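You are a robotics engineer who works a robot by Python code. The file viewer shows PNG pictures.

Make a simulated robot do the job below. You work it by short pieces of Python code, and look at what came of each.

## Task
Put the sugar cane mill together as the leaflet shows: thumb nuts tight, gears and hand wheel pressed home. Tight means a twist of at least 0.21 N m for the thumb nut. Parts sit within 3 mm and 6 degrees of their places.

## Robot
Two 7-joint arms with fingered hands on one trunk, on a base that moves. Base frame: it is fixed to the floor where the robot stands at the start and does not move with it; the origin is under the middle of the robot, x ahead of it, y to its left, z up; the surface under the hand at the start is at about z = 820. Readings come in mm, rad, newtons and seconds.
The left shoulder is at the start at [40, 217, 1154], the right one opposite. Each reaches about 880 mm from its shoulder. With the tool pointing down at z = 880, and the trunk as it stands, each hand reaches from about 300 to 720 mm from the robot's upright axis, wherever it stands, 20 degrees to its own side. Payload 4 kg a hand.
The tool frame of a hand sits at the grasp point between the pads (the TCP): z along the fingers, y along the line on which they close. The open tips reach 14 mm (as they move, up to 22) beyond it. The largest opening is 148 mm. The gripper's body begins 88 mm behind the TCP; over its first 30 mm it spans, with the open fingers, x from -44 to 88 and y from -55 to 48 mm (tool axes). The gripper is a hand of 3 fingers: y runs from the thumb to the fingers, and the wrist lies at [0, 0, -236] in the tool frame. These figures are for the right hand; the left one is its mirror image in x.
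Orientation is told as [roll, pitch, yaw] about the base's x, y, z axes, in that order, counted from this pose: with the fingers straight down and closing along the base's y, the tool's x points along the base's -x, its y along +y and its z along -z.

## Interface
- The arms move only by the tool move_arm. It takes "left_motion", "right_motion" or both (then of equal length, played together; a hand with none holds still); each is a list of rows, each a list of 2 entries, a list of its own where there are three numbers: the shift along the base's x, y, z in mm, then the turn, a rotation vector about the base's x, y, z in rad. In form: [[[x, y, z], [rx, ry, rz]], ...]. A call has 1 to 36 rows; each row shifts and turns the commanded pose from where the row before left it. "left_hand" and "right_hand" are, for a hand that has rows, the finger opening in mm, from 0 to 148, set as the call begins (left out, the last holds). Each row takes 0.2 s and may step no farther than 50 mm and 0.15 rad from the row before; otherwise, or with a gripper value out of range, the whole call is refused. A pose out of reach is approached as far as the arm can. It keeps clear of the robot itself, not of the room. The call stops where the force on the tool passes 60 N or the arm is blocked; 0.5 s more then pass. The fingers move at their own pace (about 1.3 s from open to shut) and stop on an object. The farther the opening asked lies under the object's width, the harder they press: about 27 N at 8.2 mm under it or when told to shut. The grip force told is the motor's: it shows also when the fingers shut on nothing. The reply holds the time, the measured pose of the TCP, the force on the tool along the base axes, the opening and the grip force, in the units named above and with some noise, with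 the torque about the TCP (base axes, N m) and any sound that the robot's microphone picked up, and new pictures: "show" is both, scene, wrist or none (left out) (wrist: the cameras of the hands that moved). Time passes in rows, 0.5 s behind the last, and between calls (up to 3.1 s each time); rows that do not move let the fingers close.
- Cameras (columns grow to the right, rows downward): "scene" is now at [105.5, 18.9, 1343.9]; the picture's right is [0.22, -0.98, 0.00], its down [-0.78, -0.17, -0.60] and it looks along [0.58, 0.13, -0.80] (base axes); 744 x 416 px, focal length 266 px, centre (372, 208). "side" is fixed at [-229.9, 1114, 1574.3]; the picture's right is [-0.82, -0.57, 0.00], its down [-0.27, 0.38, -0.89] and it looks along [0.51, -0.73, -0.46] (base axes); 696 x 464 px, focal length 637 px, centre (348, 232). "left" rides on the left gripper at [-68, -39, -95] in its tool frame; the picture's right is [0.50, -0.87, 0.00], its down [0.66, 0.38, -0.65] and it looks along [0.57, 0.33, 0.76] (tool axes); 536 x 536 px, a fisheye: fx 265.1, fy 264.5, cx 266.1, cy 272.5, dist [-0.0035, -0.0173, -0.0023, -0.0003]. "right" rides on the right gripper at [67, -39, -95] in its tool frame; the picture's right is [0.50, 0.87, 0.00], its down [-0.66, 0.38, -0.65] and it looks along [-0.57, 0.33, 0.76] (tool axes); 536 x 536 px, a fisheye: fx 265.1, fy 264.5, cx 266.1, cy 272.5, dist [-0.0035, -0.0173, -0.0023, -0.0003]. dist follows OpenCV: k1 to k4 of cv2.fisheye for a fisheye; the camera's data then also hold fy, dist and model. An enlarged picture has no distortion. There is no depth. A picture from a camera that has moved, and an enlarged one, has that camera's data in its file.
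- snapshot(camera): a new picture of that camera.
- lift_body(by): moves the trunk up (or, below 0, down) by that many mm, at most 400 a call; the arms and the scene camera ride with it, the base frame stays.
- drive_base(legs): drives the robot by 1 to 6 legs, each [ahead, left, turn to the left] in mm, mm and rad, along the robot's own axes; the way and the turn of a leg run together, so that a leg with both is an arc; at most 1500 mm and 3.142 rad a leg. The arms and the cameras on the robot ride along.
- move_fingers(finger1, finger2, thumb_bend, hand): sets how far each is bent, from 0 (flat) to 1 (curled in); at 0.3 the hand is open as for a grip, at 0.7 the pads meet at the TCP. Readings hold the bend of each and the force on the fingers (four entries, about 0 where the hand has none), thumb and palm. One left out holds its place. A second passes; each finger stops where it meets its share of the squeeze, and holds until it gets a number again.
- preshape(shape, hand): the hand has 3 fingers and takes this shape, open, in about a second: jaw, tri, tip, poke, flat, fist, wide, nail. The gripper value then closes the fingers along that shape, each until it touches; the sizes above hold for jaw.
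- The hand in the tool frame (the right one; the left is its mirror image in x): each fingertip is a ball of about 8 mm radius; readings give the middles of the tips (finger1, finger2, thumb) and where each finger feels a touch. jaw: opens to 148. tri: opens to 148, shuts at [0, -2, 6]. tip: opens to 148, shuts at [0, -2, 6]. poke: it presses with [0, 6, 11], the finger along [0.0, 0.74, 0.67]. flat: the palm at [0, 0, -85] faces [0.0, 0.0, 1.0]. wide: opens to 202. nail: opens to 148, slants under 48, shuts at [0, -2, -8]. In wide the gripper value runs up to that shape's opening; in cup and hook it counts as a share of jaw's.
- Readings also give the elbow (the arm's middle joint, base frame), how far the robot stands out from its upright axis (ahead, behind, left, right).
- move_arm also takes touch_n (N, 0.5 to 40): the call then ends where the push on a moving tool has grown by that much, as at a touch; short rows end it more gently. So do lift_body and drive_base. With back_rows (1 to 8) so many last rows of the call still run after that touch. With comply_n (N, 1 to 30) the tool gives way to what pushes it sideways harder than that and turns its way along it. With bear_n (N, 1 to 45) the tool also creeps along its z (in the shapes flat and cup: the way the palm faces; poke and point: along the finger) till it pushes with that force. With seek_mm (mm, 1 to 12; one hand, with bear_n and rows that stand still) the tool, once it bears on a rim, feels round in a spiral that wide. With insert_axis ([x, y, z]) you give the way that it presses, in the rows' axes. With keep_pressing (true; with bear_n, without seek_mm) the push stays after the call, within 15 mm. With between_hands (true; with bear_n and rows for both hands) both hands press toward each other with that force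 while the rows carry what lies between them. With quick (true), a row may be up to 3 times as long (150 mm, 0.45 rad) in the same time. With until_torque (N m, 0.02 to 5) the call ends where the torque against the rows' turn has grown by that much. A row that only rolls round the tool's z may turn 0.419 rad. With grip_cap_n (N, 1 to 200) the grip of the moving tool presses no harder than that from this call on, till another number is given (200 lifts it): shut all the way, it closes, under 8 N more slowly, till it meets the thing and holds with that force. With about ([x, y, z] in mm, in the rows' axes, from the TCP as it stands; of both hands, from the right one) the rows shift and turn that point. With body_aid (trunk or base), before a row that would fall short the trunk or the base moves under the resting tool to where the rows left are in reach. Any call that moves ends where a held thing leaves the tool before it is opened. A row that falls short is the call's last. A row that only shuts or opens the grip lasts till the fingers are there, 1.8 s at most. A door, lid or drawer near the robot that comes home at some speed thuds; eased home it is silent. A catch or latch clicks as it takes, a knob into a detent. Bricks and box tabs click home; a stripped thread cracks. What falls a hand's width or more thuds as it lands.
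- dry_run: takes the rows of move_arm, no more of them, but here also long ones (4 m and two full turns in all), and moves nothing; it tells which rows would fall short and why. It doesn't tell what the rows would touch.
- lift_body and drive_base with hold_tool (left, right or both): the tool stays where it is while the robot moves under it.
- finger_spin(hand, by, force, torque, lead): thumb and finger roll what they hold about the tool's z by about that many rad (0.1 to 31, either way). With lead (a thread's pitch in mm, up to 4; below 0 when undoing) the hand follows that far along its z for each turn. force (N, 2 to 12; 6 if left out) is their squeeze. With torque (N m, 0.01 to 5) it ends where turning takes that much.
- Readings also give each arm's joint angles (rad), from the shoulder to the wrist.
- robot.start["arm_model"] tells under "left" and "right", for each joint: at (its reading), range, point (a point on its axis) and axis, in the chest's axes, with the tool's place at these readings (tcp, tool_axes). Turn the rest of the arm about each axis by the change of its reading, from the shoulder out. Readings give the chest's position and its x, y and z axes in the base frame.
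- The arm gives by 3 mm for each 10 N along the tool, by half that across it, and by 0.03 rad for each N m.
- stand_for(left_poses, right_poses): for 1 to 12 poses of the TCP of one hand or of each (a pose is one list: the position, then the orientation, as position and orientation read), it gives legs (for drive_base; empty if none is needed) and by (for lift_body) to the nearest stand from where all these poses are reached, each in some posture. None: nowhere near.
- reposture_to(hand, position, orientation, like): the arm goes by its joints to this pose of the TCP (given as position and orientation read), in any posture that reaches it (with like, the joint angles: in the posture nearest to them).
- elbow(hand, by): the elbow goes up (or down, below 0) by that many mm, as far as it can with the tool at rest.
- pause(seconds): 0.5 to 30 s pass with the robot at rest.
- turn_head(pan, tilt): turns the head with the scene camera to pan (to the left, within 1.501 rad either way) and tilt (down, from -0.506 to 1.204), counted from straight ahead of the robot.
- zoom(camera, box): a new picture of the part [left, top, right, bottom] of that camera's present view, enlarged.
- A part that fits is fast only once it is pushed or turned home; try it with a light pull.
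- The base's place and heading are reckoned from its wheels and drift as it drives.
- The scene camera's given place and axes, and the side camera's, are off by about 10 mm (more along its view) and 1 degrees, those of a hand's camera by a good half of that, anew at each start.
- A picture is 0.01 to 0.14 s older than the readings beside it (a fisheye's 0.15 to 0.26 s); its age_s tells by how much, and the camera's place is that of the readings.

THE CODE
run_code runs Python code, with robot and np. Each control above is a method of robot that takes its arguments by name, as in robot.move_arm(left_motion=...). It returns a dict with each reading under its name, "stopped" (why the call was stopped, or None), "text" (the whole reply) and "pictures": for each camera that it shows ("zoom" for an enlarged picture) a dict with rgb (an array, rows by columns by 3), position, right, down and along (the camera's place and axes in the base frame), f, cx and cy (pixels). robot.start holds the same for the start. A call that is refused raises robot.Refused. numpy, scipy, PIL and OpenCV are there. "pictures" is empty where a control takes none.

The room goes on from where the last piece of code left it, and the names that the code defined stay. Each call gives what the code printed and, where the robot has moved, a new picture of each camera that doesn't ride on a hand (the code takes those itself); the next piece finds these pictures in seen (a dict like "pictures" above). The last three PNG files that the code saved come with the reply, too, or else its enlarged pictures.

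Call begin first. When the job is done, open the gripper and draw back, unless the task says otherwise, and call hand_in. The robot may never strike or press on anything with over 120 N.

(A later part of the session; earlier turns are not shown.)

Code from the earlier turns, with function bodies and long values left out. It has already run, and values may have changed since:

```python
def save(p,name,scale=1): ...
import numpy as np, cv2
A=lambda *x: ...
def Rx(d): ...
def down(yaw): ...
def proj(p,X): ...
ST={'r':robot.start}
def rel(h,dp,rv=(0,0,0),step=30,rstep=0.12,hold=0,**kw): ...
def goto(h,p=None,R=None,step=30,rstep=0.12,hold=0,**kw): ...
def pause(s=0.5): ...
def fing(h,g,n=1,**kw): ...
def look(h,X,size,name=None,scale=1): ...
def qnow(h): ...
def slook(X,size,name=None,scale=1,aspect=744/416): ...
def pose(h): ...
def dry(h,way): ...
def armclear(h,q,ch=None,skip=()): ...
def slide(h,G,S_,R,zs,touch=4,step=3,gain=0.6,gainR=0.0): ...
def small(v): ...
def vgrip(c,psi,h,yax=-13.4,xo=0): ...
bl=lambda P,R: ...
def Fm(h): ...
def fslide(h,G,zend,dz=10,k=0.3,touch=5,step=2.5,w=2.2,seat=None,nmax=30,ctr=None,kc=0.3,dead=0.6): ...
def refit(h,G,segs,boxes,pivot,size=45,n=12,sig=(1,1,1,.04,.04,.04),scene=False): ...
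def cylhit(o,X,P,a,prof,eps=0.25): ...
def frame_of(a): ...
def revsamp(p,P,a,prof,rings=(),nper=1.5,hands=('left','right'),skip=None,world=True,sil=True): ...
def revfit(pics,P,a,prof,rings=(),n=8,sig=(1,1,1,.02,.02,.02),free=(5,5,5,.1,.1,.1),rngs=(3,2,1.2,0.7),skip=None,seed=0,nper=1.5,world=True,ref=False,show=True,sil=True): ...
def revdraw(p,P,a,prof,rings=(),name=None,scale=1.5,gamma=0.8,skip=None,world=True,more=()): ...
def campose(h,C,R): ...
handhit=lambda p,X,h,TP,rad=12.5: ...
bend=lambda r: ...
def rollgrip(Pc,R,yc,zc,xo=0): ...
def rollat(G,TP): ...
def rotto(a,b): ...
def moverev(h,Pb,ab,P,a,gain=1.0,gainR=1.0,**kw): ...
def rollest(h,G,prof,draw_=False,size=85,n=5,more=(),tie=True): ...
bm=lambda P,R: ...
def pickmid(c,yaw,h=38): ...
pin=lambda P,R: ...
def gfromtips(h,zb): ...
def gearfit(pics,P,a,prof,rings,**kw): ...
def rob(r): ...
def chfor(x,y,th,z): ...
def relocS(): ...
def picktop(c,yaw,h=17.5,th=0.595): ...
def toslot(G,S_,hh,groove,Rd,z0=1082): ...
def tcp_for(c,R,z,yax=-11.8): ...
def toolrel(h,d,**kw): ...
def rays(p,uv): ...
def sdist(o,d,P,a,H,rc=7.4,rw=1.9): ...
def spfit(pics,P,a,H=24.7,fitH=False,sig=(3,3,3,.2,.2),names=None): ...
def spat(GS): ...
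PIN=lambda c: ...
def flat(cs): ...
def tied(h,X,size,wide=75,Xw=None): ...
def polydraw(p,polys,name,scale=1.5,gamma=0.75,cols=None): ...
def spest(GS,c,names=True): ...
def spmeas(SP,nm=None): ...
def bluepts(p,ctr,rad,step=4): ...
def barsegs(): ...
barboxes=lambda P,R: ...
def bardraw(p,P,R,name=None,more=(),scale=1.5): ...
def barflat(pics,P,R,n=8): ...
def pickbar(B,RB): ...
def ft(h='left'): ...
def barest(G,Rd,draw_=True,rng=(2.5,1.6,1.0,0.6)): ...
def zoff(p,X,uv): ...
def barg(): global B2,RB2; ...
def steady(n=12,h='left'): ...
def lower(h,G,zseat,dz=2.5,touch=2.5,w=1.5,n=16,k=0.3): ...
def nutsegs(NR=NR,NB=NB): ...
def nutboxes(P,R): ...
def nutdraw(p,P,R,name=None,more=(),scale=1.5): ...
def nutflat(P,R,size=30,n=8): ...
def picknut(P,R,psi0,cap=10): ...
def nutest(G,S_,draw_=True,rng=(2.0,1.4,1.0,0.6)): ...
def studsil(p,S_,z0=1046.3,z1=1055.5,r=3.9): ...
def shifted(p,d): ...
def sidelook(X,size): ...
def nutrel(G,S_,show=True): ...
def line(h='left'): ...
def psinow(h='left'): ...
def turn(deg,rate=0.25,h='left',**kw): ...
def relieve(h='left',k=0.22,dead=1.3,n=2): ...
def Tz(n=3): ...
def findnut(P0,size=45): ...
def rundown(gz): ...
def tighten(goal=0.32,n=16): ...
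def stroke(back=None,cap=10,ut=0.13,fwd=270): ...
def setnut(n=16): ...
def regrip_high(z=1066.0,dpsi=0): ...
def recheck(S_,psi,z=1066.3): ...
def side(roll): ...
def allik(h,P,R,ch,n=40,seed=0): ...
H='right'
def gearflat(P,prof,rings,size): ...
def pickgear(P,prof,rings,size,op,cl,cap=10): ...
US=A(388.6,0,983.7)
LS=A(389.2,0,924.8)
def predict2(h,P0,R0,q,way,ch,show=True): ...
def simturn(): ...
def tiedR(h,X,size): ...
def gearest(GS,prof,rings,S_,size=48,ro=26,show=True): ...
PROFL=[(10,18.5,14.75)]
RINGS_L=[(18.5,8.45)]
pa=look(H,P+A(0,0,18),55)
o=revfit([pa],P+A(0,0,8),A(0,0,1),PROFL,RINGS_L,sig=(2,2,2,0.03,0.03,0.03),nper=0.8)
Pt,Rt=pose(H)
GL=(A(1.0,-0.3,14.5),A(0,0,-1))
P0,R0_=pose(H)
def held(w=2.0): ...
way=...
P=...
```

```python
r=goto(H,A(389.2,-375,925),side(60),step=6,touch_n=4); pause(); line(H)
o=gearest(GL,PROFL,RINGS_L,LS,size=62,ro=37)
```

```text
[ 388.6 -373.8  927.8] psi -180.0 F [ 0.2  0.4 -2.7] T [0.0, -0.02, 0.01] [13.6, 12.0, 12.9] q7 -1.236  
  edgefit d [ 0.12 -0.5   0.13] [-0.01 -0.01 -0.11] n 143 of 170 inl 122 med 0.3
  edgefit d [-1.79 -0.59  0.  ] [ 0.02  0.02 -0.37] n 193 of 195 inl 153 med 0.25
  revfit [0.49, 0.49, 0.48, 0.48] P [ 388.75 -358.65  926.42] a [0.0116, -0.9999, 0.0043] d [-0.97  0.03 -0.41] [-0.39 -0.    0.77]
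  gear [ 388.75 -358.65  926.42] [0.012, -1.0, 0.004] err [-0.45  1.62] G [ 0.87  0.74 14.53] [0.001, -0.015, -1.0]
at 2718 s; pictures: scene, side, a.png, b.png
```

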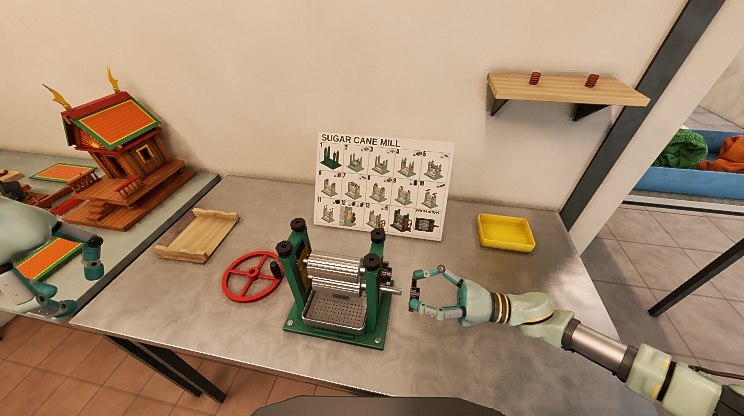

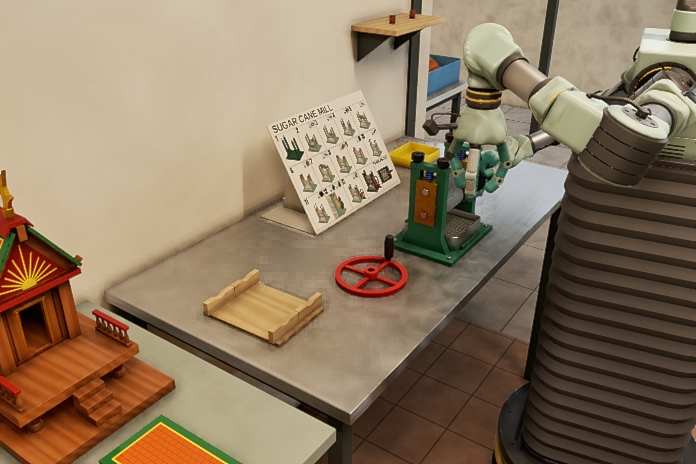

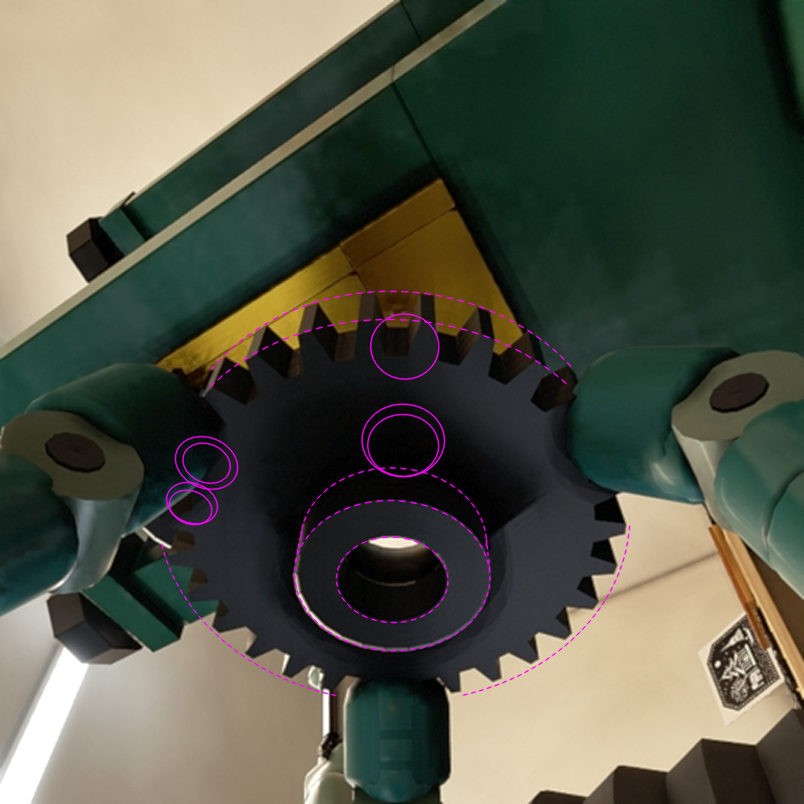

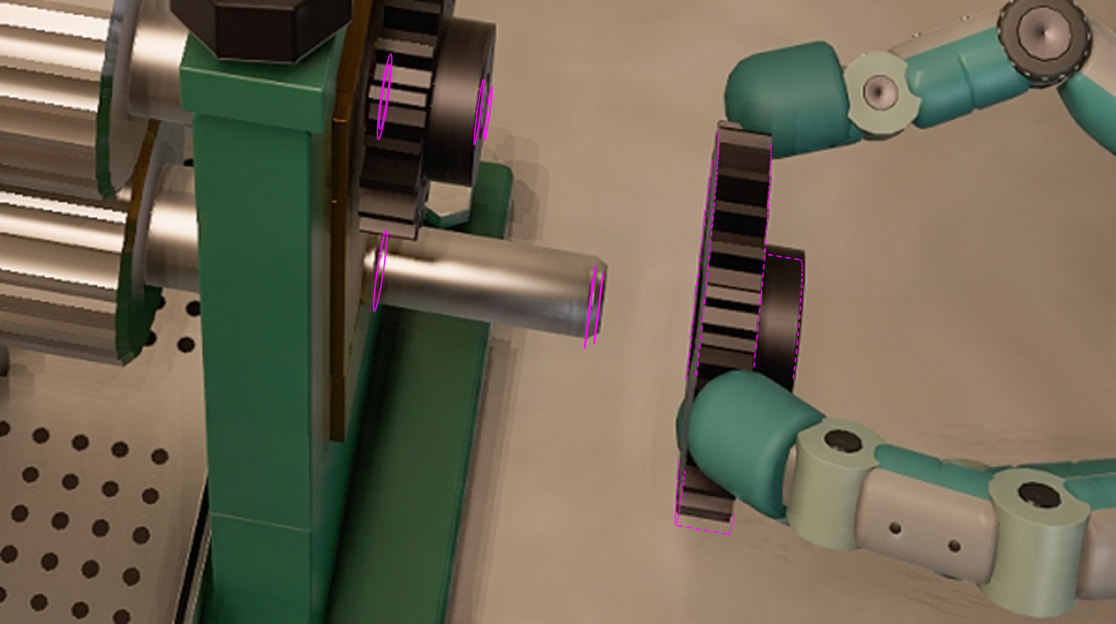

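```python
GL=(A(0.9,0.5,14.5),A(0.001,-0.012,-1))
r=rel(H,(0.4,14,-1.2),step=3,touch_n=3); pause(); line(H)
o=gearest(GL,PROFL,RINGS_L,LS,size=62,ro=37)
for i in range(3):
    e=(o[0]-LS)[[0,2]]
    if np.linalg.norm(e)<0.7: break
    r=rel(H,(-e[0]*0.8,0,-e[1]*0.8),step=1,touch_n=3); pause(); line(H)
    o=gearest(GL,PROFL,RINGS_L,LS,size=62,ro=37)
```

```text
[ 389.4 -361.5  923. ] psi -180.0 F [ 0.3 -0.2 -3. ] T [0.02, 0.02, 0.0] [13.5, 12.1, 12.7] q7 -1.223  
  edgefit d [ 0.56 -0.57 -0.96] [ 0.01 -0.01 -0.16] n 142 of 166 inl 121 med 0.36
  edgefit d [-1.81 -0.62  0.  ] [-0.01  0.   -0.41] n 194 of 195 inl 158 med 0.26
  revfit [0.49, 0.49, 0.49, 0.49] P [ 389.32 -345.89  923.64] a [0.0089, -1.0, 0.0028] d [-0.47  0.47  0.54] [-0.01 -0.   -0.01]
  gear [ 389.32 -345.89  923.64] [0.009, -1.0, 0.003] err [ 0.12 -1.16] G [ 0.2   0.63 14.97] [0.001, -0.012, -1.0]
   [ 389.7 -362.   924.1] psi -180.0 F [ 0.  -0.2 -3.4] T [-0.06, -0.01, 0.05] [13.5, 12.1, 12.8] q7 -1.22  
  edgefit d [ 1.04 -1.29 -0.36] [-0.01 -0.02 -0.15] n 140 of 166 inl 120 med 0.35
  edgefit d [-1.83 -0.64  0.  ] [-0.    0.   -0.42] n 194 of 195 inl 155 med 0.27
  revfit [0.5, 0.49, 0.47, 0.47] P [ 390.84 -347.27  923.46] a [-0.01, -0.9994, 0.0331] d [ 1.64 -1.25  0.04] [-1.75 -0.02 -1.09]
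  gear [ 390.84 -347.27  923.46] [-0.01, -0.999, 0.033] err [ 1.64 -1.34] G [ 1.69 -0.94 13.26] [-0.035, -0.011, -0.999]
   [ 389.1 -361.8  926.3] psi -180.0 F [ 0.  -0.5 -2.8] T [-0.07, 0.02, -0.01] [13.9, 11.5, 12.8] q7 -1.218  
  edgefit d [ 0.8  -0.89 -0.31] [ 0.   -0.01 -0.13] n 142 of 167 inl 116 med 0.33
  edgefit d [-1.84 -0.65  0.  ] [-0.    0.   -0.41] n 194 of 195 inl 154 med 0.27
  revfit [0.52, 0.52, 0.51, 0.51] P [ 388.79 -347.52  924.99] a [-0.0066, -0.9997, 0.0226] d [-0.07 -1.23 -0.63] [-1.15 -0.01 -0.9 ]
  gear [ 388.79 -347.52  924.99] [-0.007, -1.0, 0.023] err [-0.41  0.19] G [ 1.41  0.88 13.26] [-0.024, -0.009, -1.0]
at 2724 s; pictures: scene, side, a.png, b.png
```

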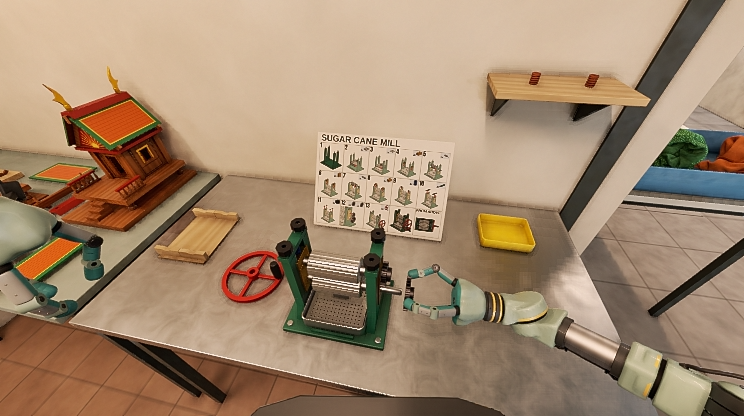

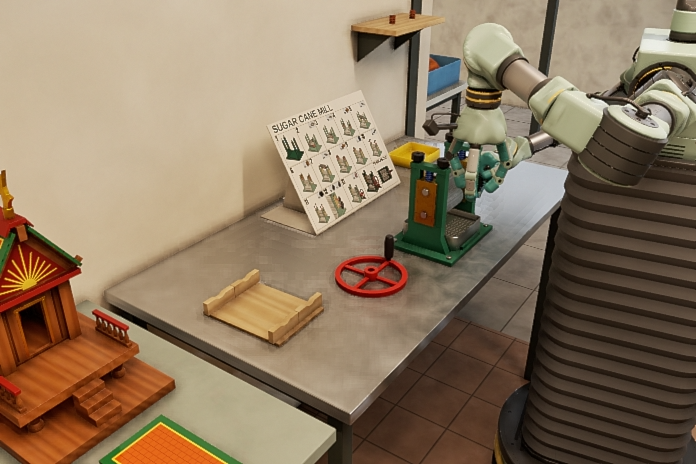

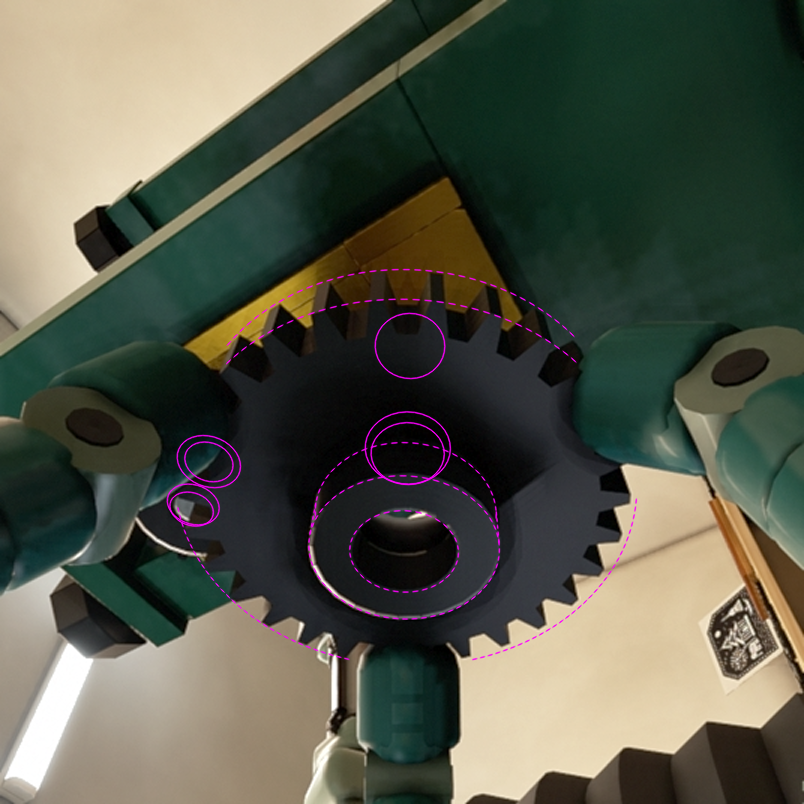

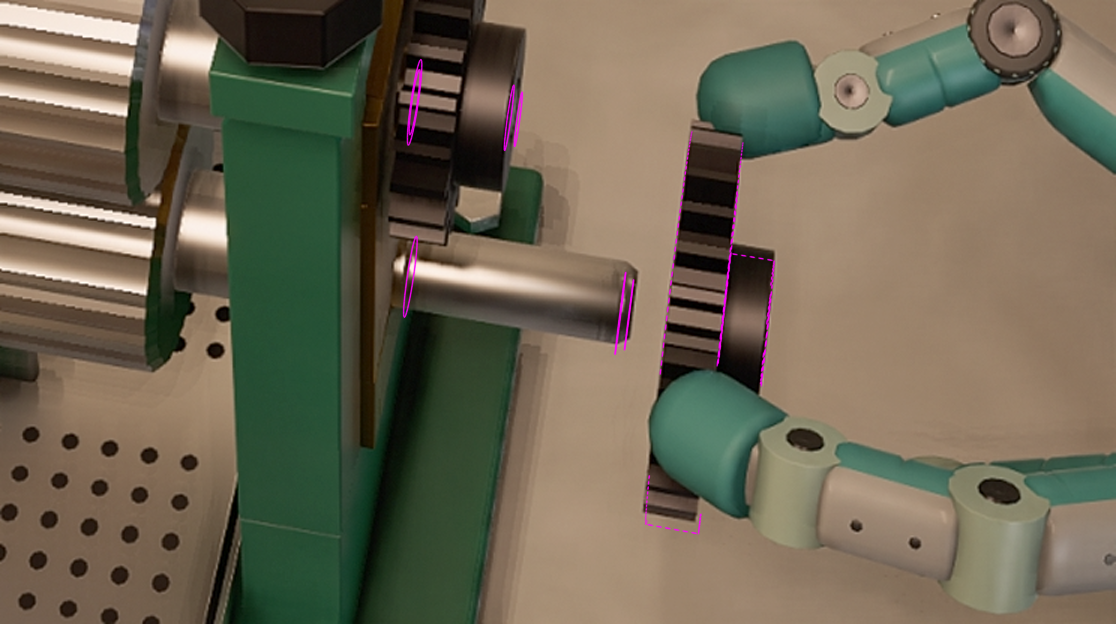

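```python
for i in range(7):
    r=rel(H,(0,4,0),step=1,touch_n=4); st=r['stopped']; pause(); line(H)
    if st or np.linalg.norm(Fm(H)-A(0,0,-2.8))>3.5: break
o=gearest(GL,PROFL,RINGS_L,LS,size=62,ro=37)
```

```text
[ 387.6 -358.3  925.5] psi -180.0 F [-0.  -0.4 -2.7] T [-0.02, 0.01, 0.02] [13.4, 12.1, 12.8] q7 -1.21  
   [ 386.7 -353.8  927.4] psi -180.0 F [ 0.8 -2.9 -4. ] T [-0.07, -0.02, -0.06] [13.9, 12.3, 13.2] q7 -1.201  
   [ 388.3 -349.3  925.8] psi -180.0 F [ 0.8  0.2 -3.8] T [-0.03, 0.0, -0.04] [13.8, 11.6, 13.0] q7 -1.197  
   [ 387.7 -346.6  925.6] psi -180.0 F [ 3.  -1.5 -3.9] T [-0.01, -0.01, -0.03] [13.4, 11.4, 13.8] q7 -1.19  
   [ 388.9 -343.1  925.7] psi -180.0 F [ 1.1 -0.6 -4.2] T [-0.08, 0.02, -0.01] [13.9, 11.9, 12.5] q7 -1.183  
   [ 388.  -337.4  925.9] psi -180.0 F [-0.2 -0.4 -4.6] T [-0.03, 0.01, -0.02] [13.9, 12.5, 12.0] q7 -1.178  
   [ 387.1 -333.7  926.7] psi -180.0 F [ 1.2 -0.1 -3.9] T [-0.04, 0.01, -0.01] [14.4, 12.0, 12.2] q7 -1.173  
  edgefit d [-0.69 -0.7  -0.34] [ 0.    0.01 -0.01] n 134 of 154 inl 110 med 0.44
  edgefit d [-1.79 -0.54  0.  ] [ 0.01  0.01 -0.41] n 190 of 194 inl 165 med 0.25
  revfit [0.46, 0.46, 0.46, 0.46] P [ 387.9  -318.58  925.38] a [0.0032, -1.0, 0.0079] d [ 0.06 -0.15 -0.67] [-0.25 -0.01 -0.55]
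  gear [ 387.9  -318.58  925.38] [0.003, -1.0, 0.008] err [-1.3   0.58] G [ 1.51  0.78 14.34] [-0.008, -0.006, -1.0]
at 2737 s; pictures: scene, side, a.png, b.png
```

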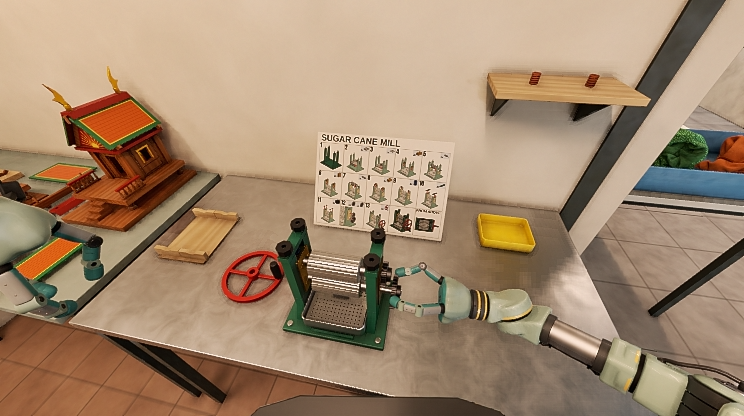

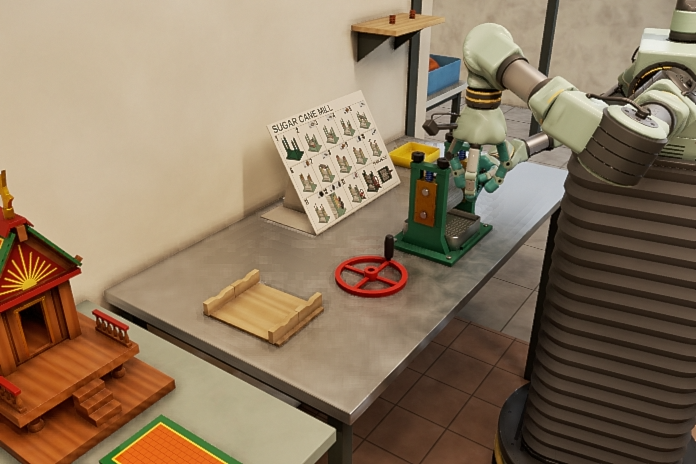

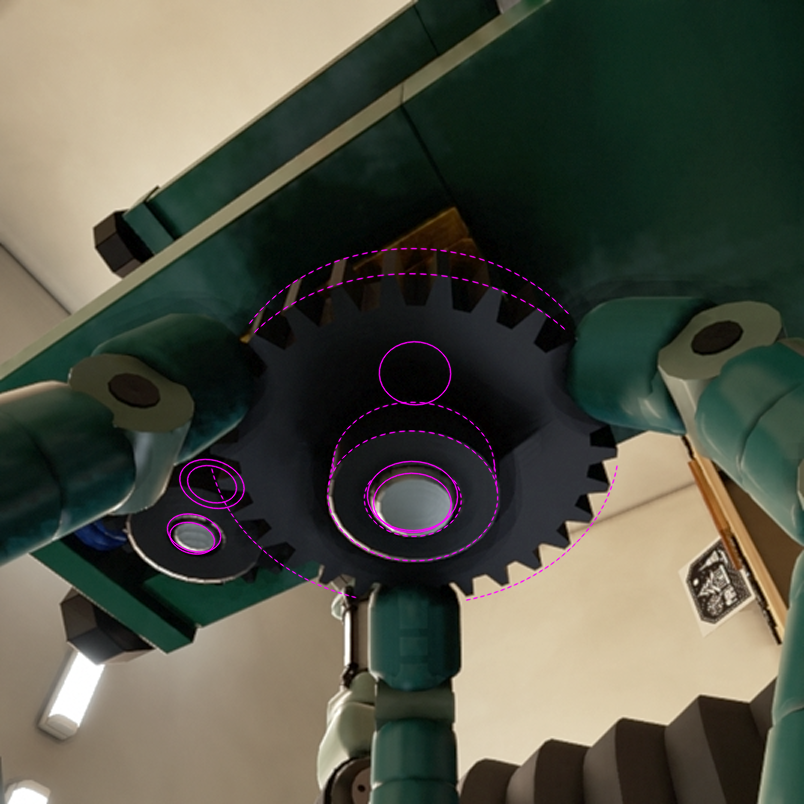

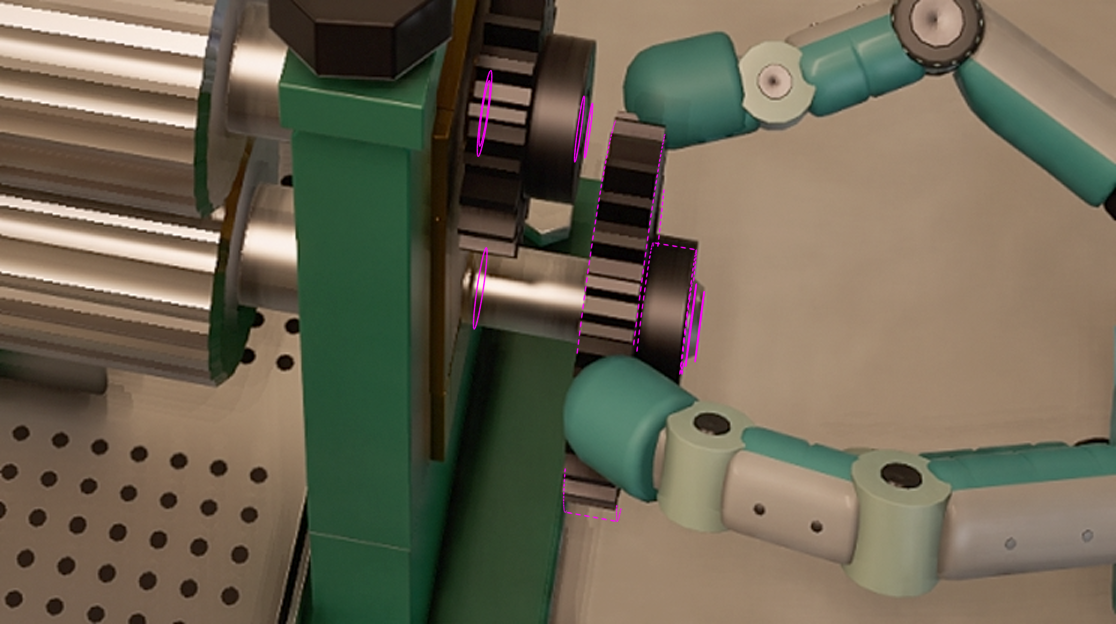

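```python
import cv2
from PIL import Image, ImageDraw
def sample(p,X):
    sh=X.shape[:-1]; uv=np.array(proj(p,X.reshape(-1,3))).reshape(*sh,2).astype(np.float32)
    return cv2.remap(np.asarray(p['rgb']).astype(np.uint8),uv[...,0],uv[...,1],cv2.INTER_CUBIC)
def polar(p,C,y,r0,r1,a0=-180,a1=180,da=0.25,dr=0.08):
    # angle from +z (up) toward +x
    an=np.radians(np.arange(a0,a1,da)); rr=np.arange(r1,r0,-dr)
    X=np.stack([C[0]+rr[:,None]*np.sin(an)[None],np.full((len(rr),len(an)),y),C[2]+rr[:,None]*np.cos(an)[None]],-1)
    return sample(p,X)
def cyl(p,C,r,y0,y1,a0=-180,a1=180,da=0.25,dy=0.1):
    an=np.radians(np.arange(a0,a1,da)); yy=np.arange(y0,y1,-dy)
    X=np.stack([np.tile(C[0]+r*np.sin(an),(len(yy),1)),np.tile(yy[:,None],(1,len(an))),np.tile(C[2]+r*np.cos(an),(len(yy),1))],-1)
    return sample(p,X)
def gam(im,g=0.5): return (255*(im/255.)**g).astype(np.uint8)
def ticks(im,a0,da,step=30):
    I=Image.fromarray(im); d=ImageDraw.Draw(I)
    for a in range(-180,181,10):
        x=(a-a0)/da
        d.line([(x,0),(x,8 if a%step else 14)],fill=(255,0,0))
        if a%step==0: d.text((x+2,12),str(a),fill=(255,255,0))
    return np.array(I)
pa_,ps_=o[3]; Pg=o[0]
im1=ticks(gam(polar(pa_,Pg,Pg[1]-10,28,40)),-180,0.25)
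import glob,os
fs=sorted(glob.glob('*zoom.png'))[-3:]; print(os.getcwd(),fs)
ps2=tiedR('scene',A(389,-305,975),36)
# common offset of the scene tie (things show ~1.6 mm further on)
offS=A(np.cos(np.radians(35)),0,np.sin(np.radians(35)))*1.6
im2=ticks(gam(cyl(ps2,US+offS,26,-293,-309)),-180,0.25)
im3=ticks(gam(cyl(ps_,Pg+offS,37,Pg[1]+3,Pg[1]-13)),-180,0.25)
Image.fromarray(np.vstack([im1,im2,im3])).save('a.png'); save(ps2,'b.png',1.5)
```

```text
/workdir/runs/start0 []
  edgefit d [-1.81 -0.55  0.  ] [ 0.    0.01 -0.43] n 190 of 194 inl 165 med 0.24
at 2737 s; pictures: a.png, b.png
```

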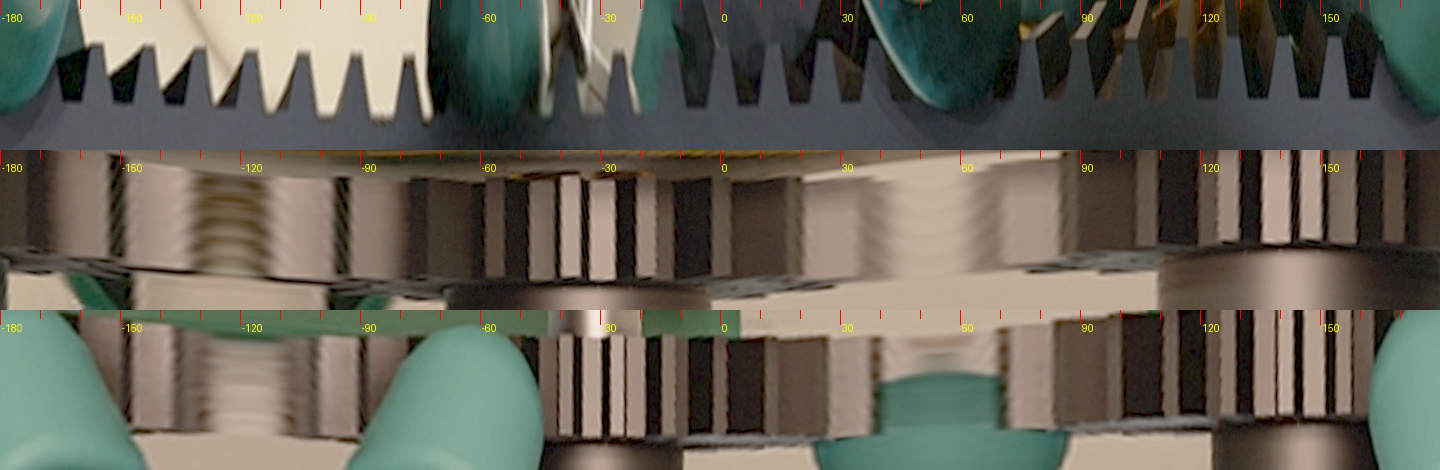

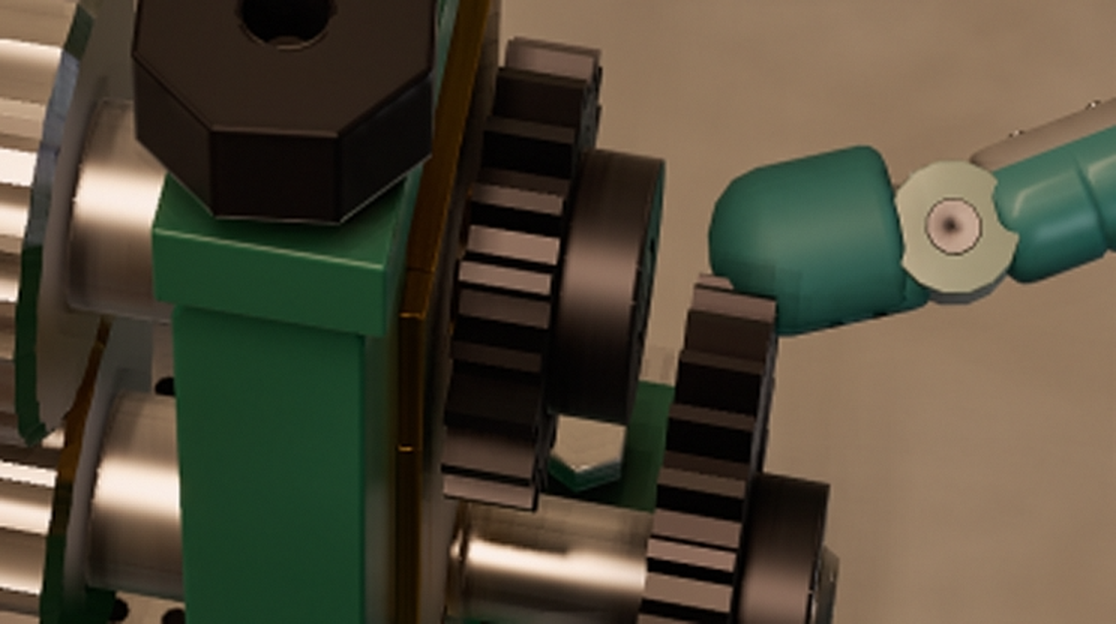

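```python
def pushon(n,d=3,F0=A(0,0,-2.8),tn=5,lim=4.5,relief=0.25):
    for i in range(n):
        F=Fm(H)-F0; c=np.clip(F*relief,-0.7,0.7)*(np.abs(F)>0.8)
        r=rel(H,(c[0],d,c[2]),step=0.75,touch_n=tn); st=r['stopped']; hd=r.get('heard'); pause(); line(H)
        hd=hd or ST['r'].get('heard')
        if hd: print('heard',hd)
        if st or hd or (Fm(H)-F0)[1]<-lim: break
pushon(6)
o=gearest(GL,PROFL,RINGS_L,LS,size=62,ro=37)
```

```text
[ 387.9 -330.8  926.3] psi -180.0 F [ 0.9 -0.4 -3.8] T [-0.01, 0.0, -0.06] [14.9, 11.7, 11.7] q7 -1.169  
   [ 388.6 -326.4  926.3] psi -180.0 F [ 0.1  0.5 -2.5] T [-0.03, 0.01, 0.02] [14.7, 11.9, 11.6] q7 -1.164  
   [ 387.5 -325.4  926.9] psi -180.0 F [ 0.3 -0.  -1.8] T [-0.01, 0.0, 0.03] [14.1, 12.1, 12.0] q7 -1.164  
   [ 387.8 -321.1  926.3] psi -180.0 F [ 0.2 -0.3 -2.8] T [0.0, 0.0, 0.0] [14.6, 11.9, 11.6] q7 -1.159  
   [ 387.9 -320.1  923.7] psi -180.0 F [ 0.6  0.1 -1.3] T [-0.01, 0.01, 0.03] [13.7, 12.0, 12.0] q7 -1.155  
   [ 387.9 -315.4  925.8] psi -180.0 F [ 0.  -0.  -2.7] T [0.0, -0.02, 0.01] [14.3, 11.8, 11.6] q7 -1.148  
  edgefit d [-0.6  -0.38  0.1 ] [-0.02  0.01  0.07] n 117 of 136 inl 100 med 0.44
  edgefit d [-1.93 -0.74  0.  ] [-0.01  0.01 -0.38] n 192 of 194 inl 167 med 0.27
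  revfit [0.36, 0.35, 0.35, 0.35] P [ 388.47 -300.17  923.41] a [0.0044, -0.9999, 0.0139] d [ 0.29  0.41 -1.43] [-0.59 -0.01 -0.54]
  gear [ 388.47 -300.17  923.41] [0.004, -1.0, 0.014] err [-0.73 -1.39] G [ 2.28  0.97 14.91] [-0.013, -0.009, -1.0]
at 2748 s; pictures: scene, side, a.png, b.png
```

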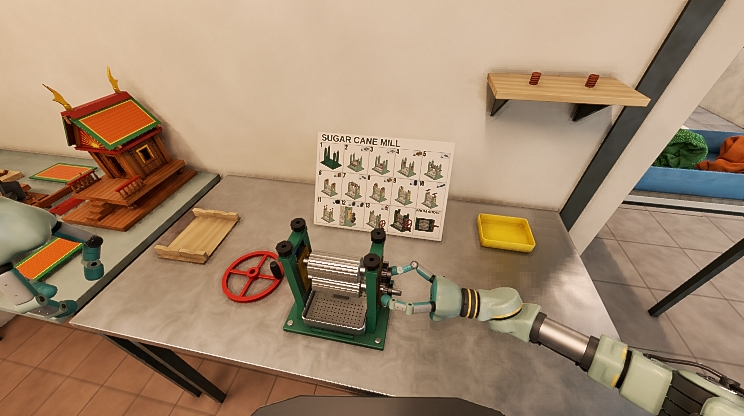

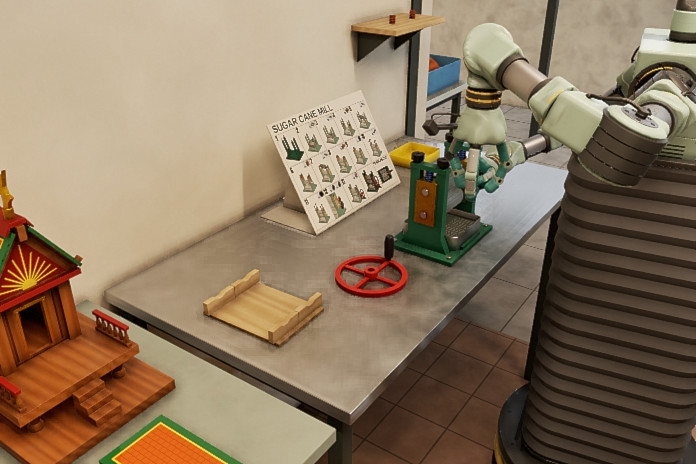

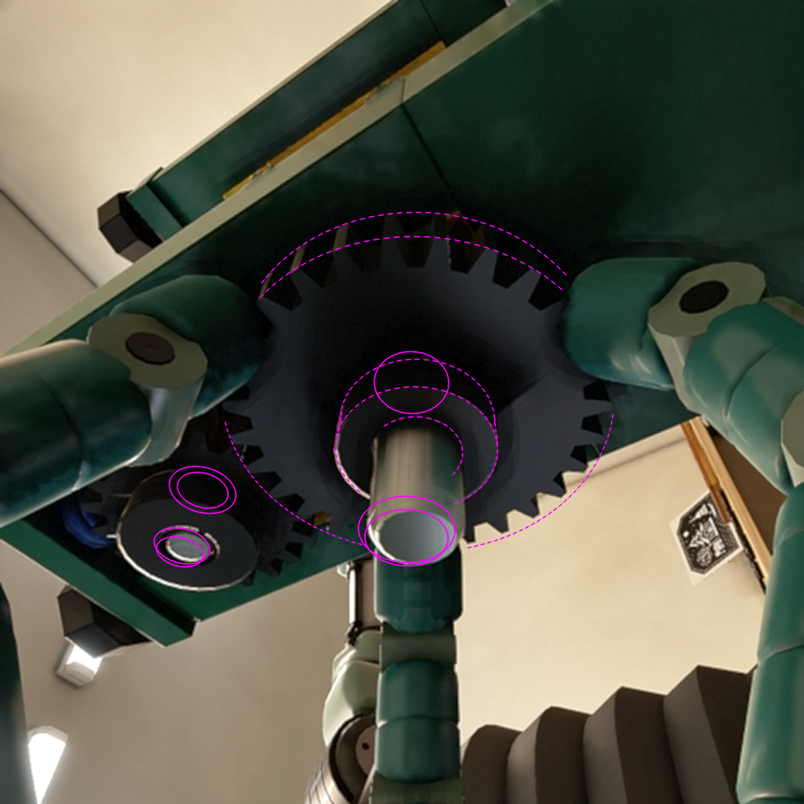

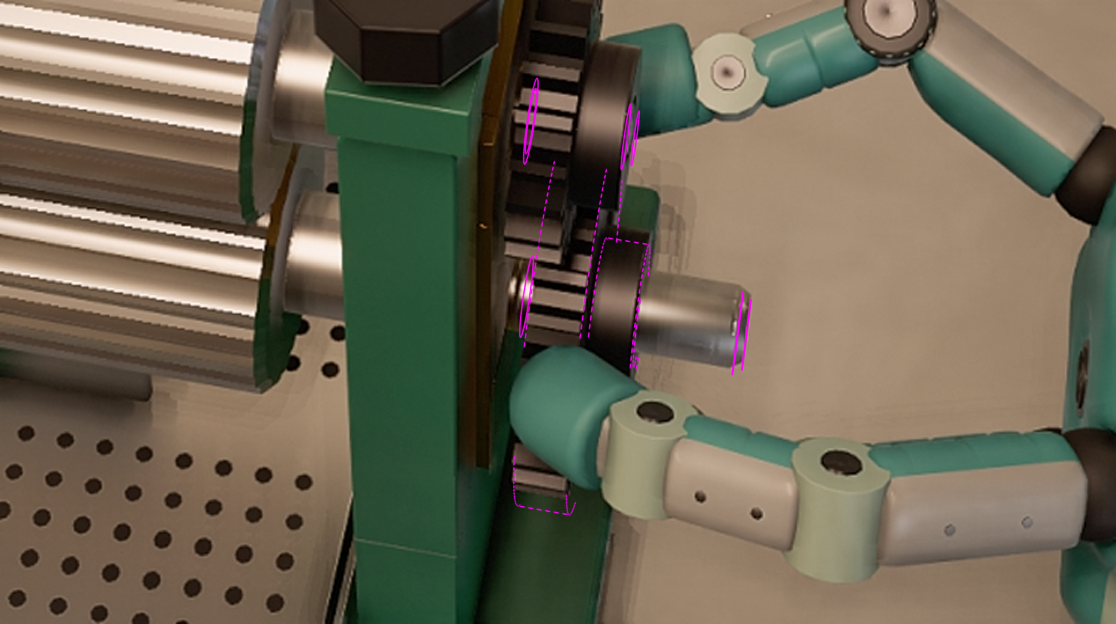

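```python
pushon(5,d=2.5,tn=7,lim=7)
o=gearest(GL,PROFL,RINGS_L,LS,size=62,ro=37)
```

```text
[ 388.2 -312.6  925.6] psi -180.0 F [-0.  -0.  -3.3] T [-0.07, -0.02, -0.03] [14.4, 11.8, 11.4] q7 -1.145  
   [ 388.5 -311.1  925.9] psi -180.0 F [ 0.2 -0.1 -3. ] T [-0.03, 0.03, -0.01] [14.2, 12.4, 11.3] q7 -1.141  
   >> heard: snap
   [ 388.2 -311.2  925.7] psi -180.0 F [-0.4 -3.8 -3.4] T [-0.01, -0.01, -0.08] [14.4, 12.5, 11.4] q7 -1.14  
heard snap
  edgefit d [ 0.15 -0.58 -0.39] [-0.01  0.01  0.  ] n 117 of 134 inl 106 med 0.47
  edgefit d [-1.81 -0.56  0.  ] [-0.    0.01 -0.37] n 194 of 195 inl 169 med 0.26
  revfit [0.33, 0.33, 0.33, 0.33] P [ 388.12 -295.61  925.51] a [0.0111, -0.9999, -0.0078] d [0.03 0.42 0.44] [0.65 0.01 0.08]
  gear [ 388.12 -295.61  925.51] [0.011, -1.0, -0.008] err [-1.08  0.71] G [ 0.53  0.25 14.92] [0.012, -0.008, -1.0]
at 2753 s; pictures: scene, side, a.png, b.png
```

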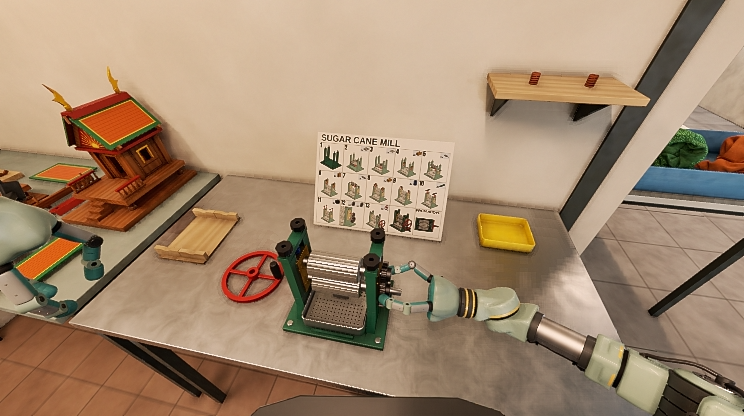

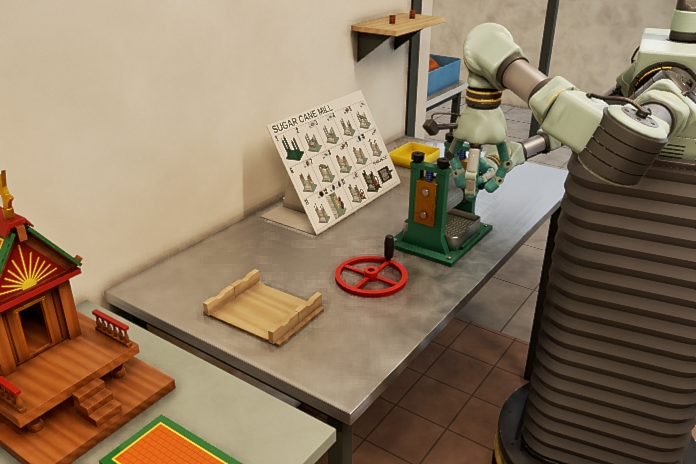

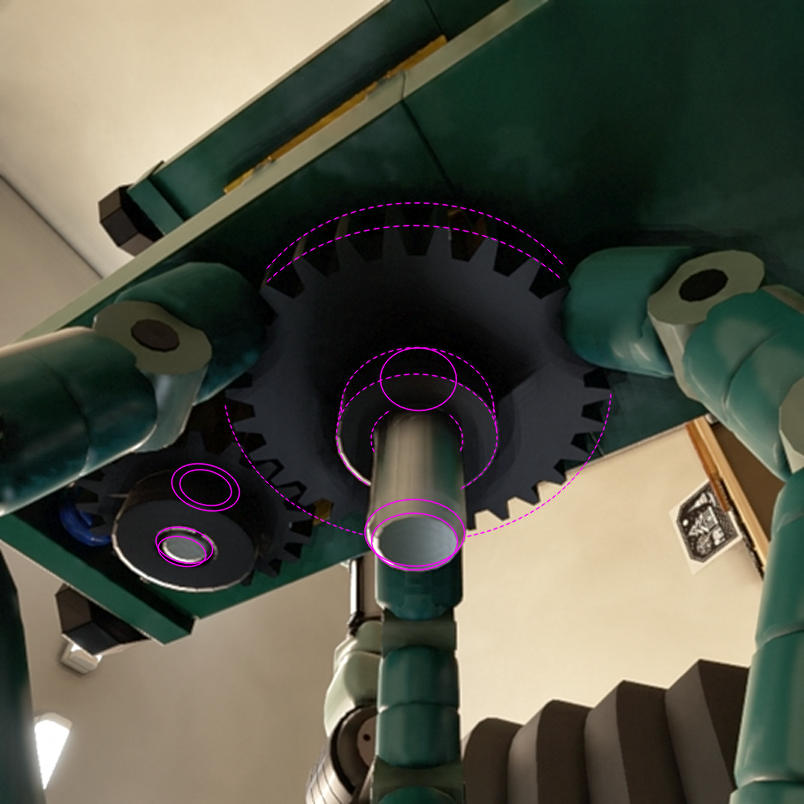

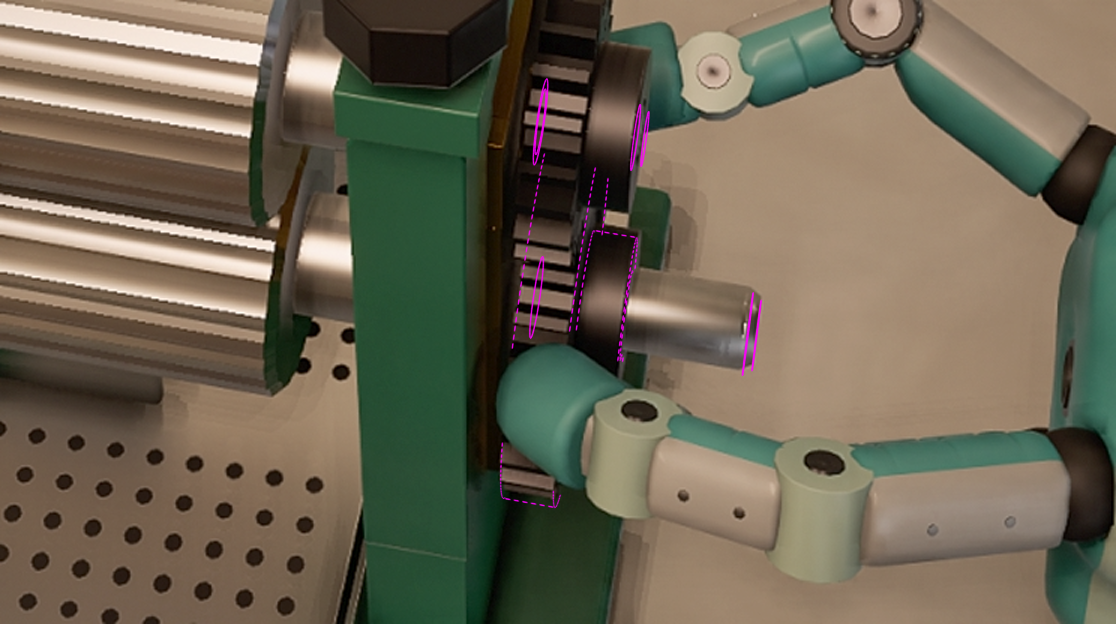

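```python
n=0
for i in range(8):
    r=rel(H,(0,-1.0,0),step=0.5,touch_n=6); pause(); line(H); n+=1
    if Fm(H)[1]>3.5: break
o=gearest(GL,PROFL,RINGS_L,LS,size=62,ro=37,show=False)
rel(H,(0,2,0),step=0.5,touch_n=8); pause(); line(H)
fing(H,82); pause(); line(H)
r=rel(H,(0,-80,0),step=5,touch_n=4); pause(); line(H)
r=rel(H,(0,-20,40),step=10,touch_n=4); pause(); line(H)
pa=tiedR(H,A(389,-305,950),75); save(pa,'a.png',1.5)
ps=tiedR('scene',A(389,-305,955),60); save(ps,'b.png',1.5)
pl=slook(A(428,75,840),110,'c.png',1.5)
```

```text
[ 388.1 -311.3  926.2] psi -180.0 F [ 1.8 -1.4 -5.3] T [-0.02, 0.03, -0.07] [14.8, 10.9, 12.0] q7 -1.136  
   [ 388.2 -311.2  926.1] psi -180.0 F [ 0.8 -1.8 -4.3] T [-0.04, 0.01, -0.02] [14.5, 11.7, 11.6] q7 -1.138  
   [ 388.5 -311.3  925.9] psi -180.0 F [ 0.  -0.3 -3. ] T [-0.05, -0.04, -0.01] [14.0, 12.3, 11.6] q7 -1.14  
   [ 388.2 -311.6  926. ] psi -180.0 F [ 1.8  2.  -3.5] T [-0.01, 0.02, -0.04] [14.1, 11.5, 12.2] q7 -1.141  
   [ 388.7 -311.7  926.9] psi -180.0 F [ 2.2  3.8 -3.8] T [-0.06, 0.03, -0.02] [14.0, 11.2, 12.2] q7 -1.141  
  edgefit d [ 0.36 -0.61  0.28] [-0.01  0.   -0.06] n 118 of 133 inl 103 med 0.46
  edgefit d [-1.85 -0.61  0.  ] [ 0.01  0.02 -0.37] n 192 of 194 inl 167 med 0.26
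  revfit [0.34, 0.34, 0.34, 0.34] P [ 387.92 -296.13  925.21] a [0.0125, -0.9999, -0.0006] d [-0.68  0.4  -0.4 ] [0.18 0.   0.2 ]
  gear [ 387.92 -296.13  925.21] [0.013, -1.0, -0.001] err [-1.28  0.41] G [ 0.9  1.3 14.9] [0.005, -0.013, -1.0]
   [ 388.9 -311.5  926.9] psi -180.0 F [ 0.6  0.9 -3.3] T [-0.06, 0.02, -0.07] [14.1, 12.2, 11.6] q7 -1.14  
   [ 389.  -311.5  926.6] psi -180.0 F [-0.1  0.2 -0.1] T [-0.01, 0.01, -0.02] [0.0, 0.0, 0.0] q7 -1.143  
   [ 389.5 -392.2  927.4] psi -180.0 F [-0.2 -0.1 -0.3] T [0.02, 0.0, 0.02] [0.1, 0.0, 0.1] q7 -1.271  
   [ 389.  -411.6  967.9] psi -180.0 F [ 0.1  0.1 -0.1] T [0.02, 0.0, -0.02] [0.0, 0.1, 0.0] q7 -1.196  
  edgefit d [-0.16 -1.16  1.12] [0.   0.01 0.01] n 179 of 198 inl 161 med 0.25
  edgefit d [-1.75 -0.71  0.  ] [ 0.    0.02 -0.35] n 193 of 195 inl 171 med 0.27
at 2770 s; pictures: scene, side, a.png, b.png, c.png
```

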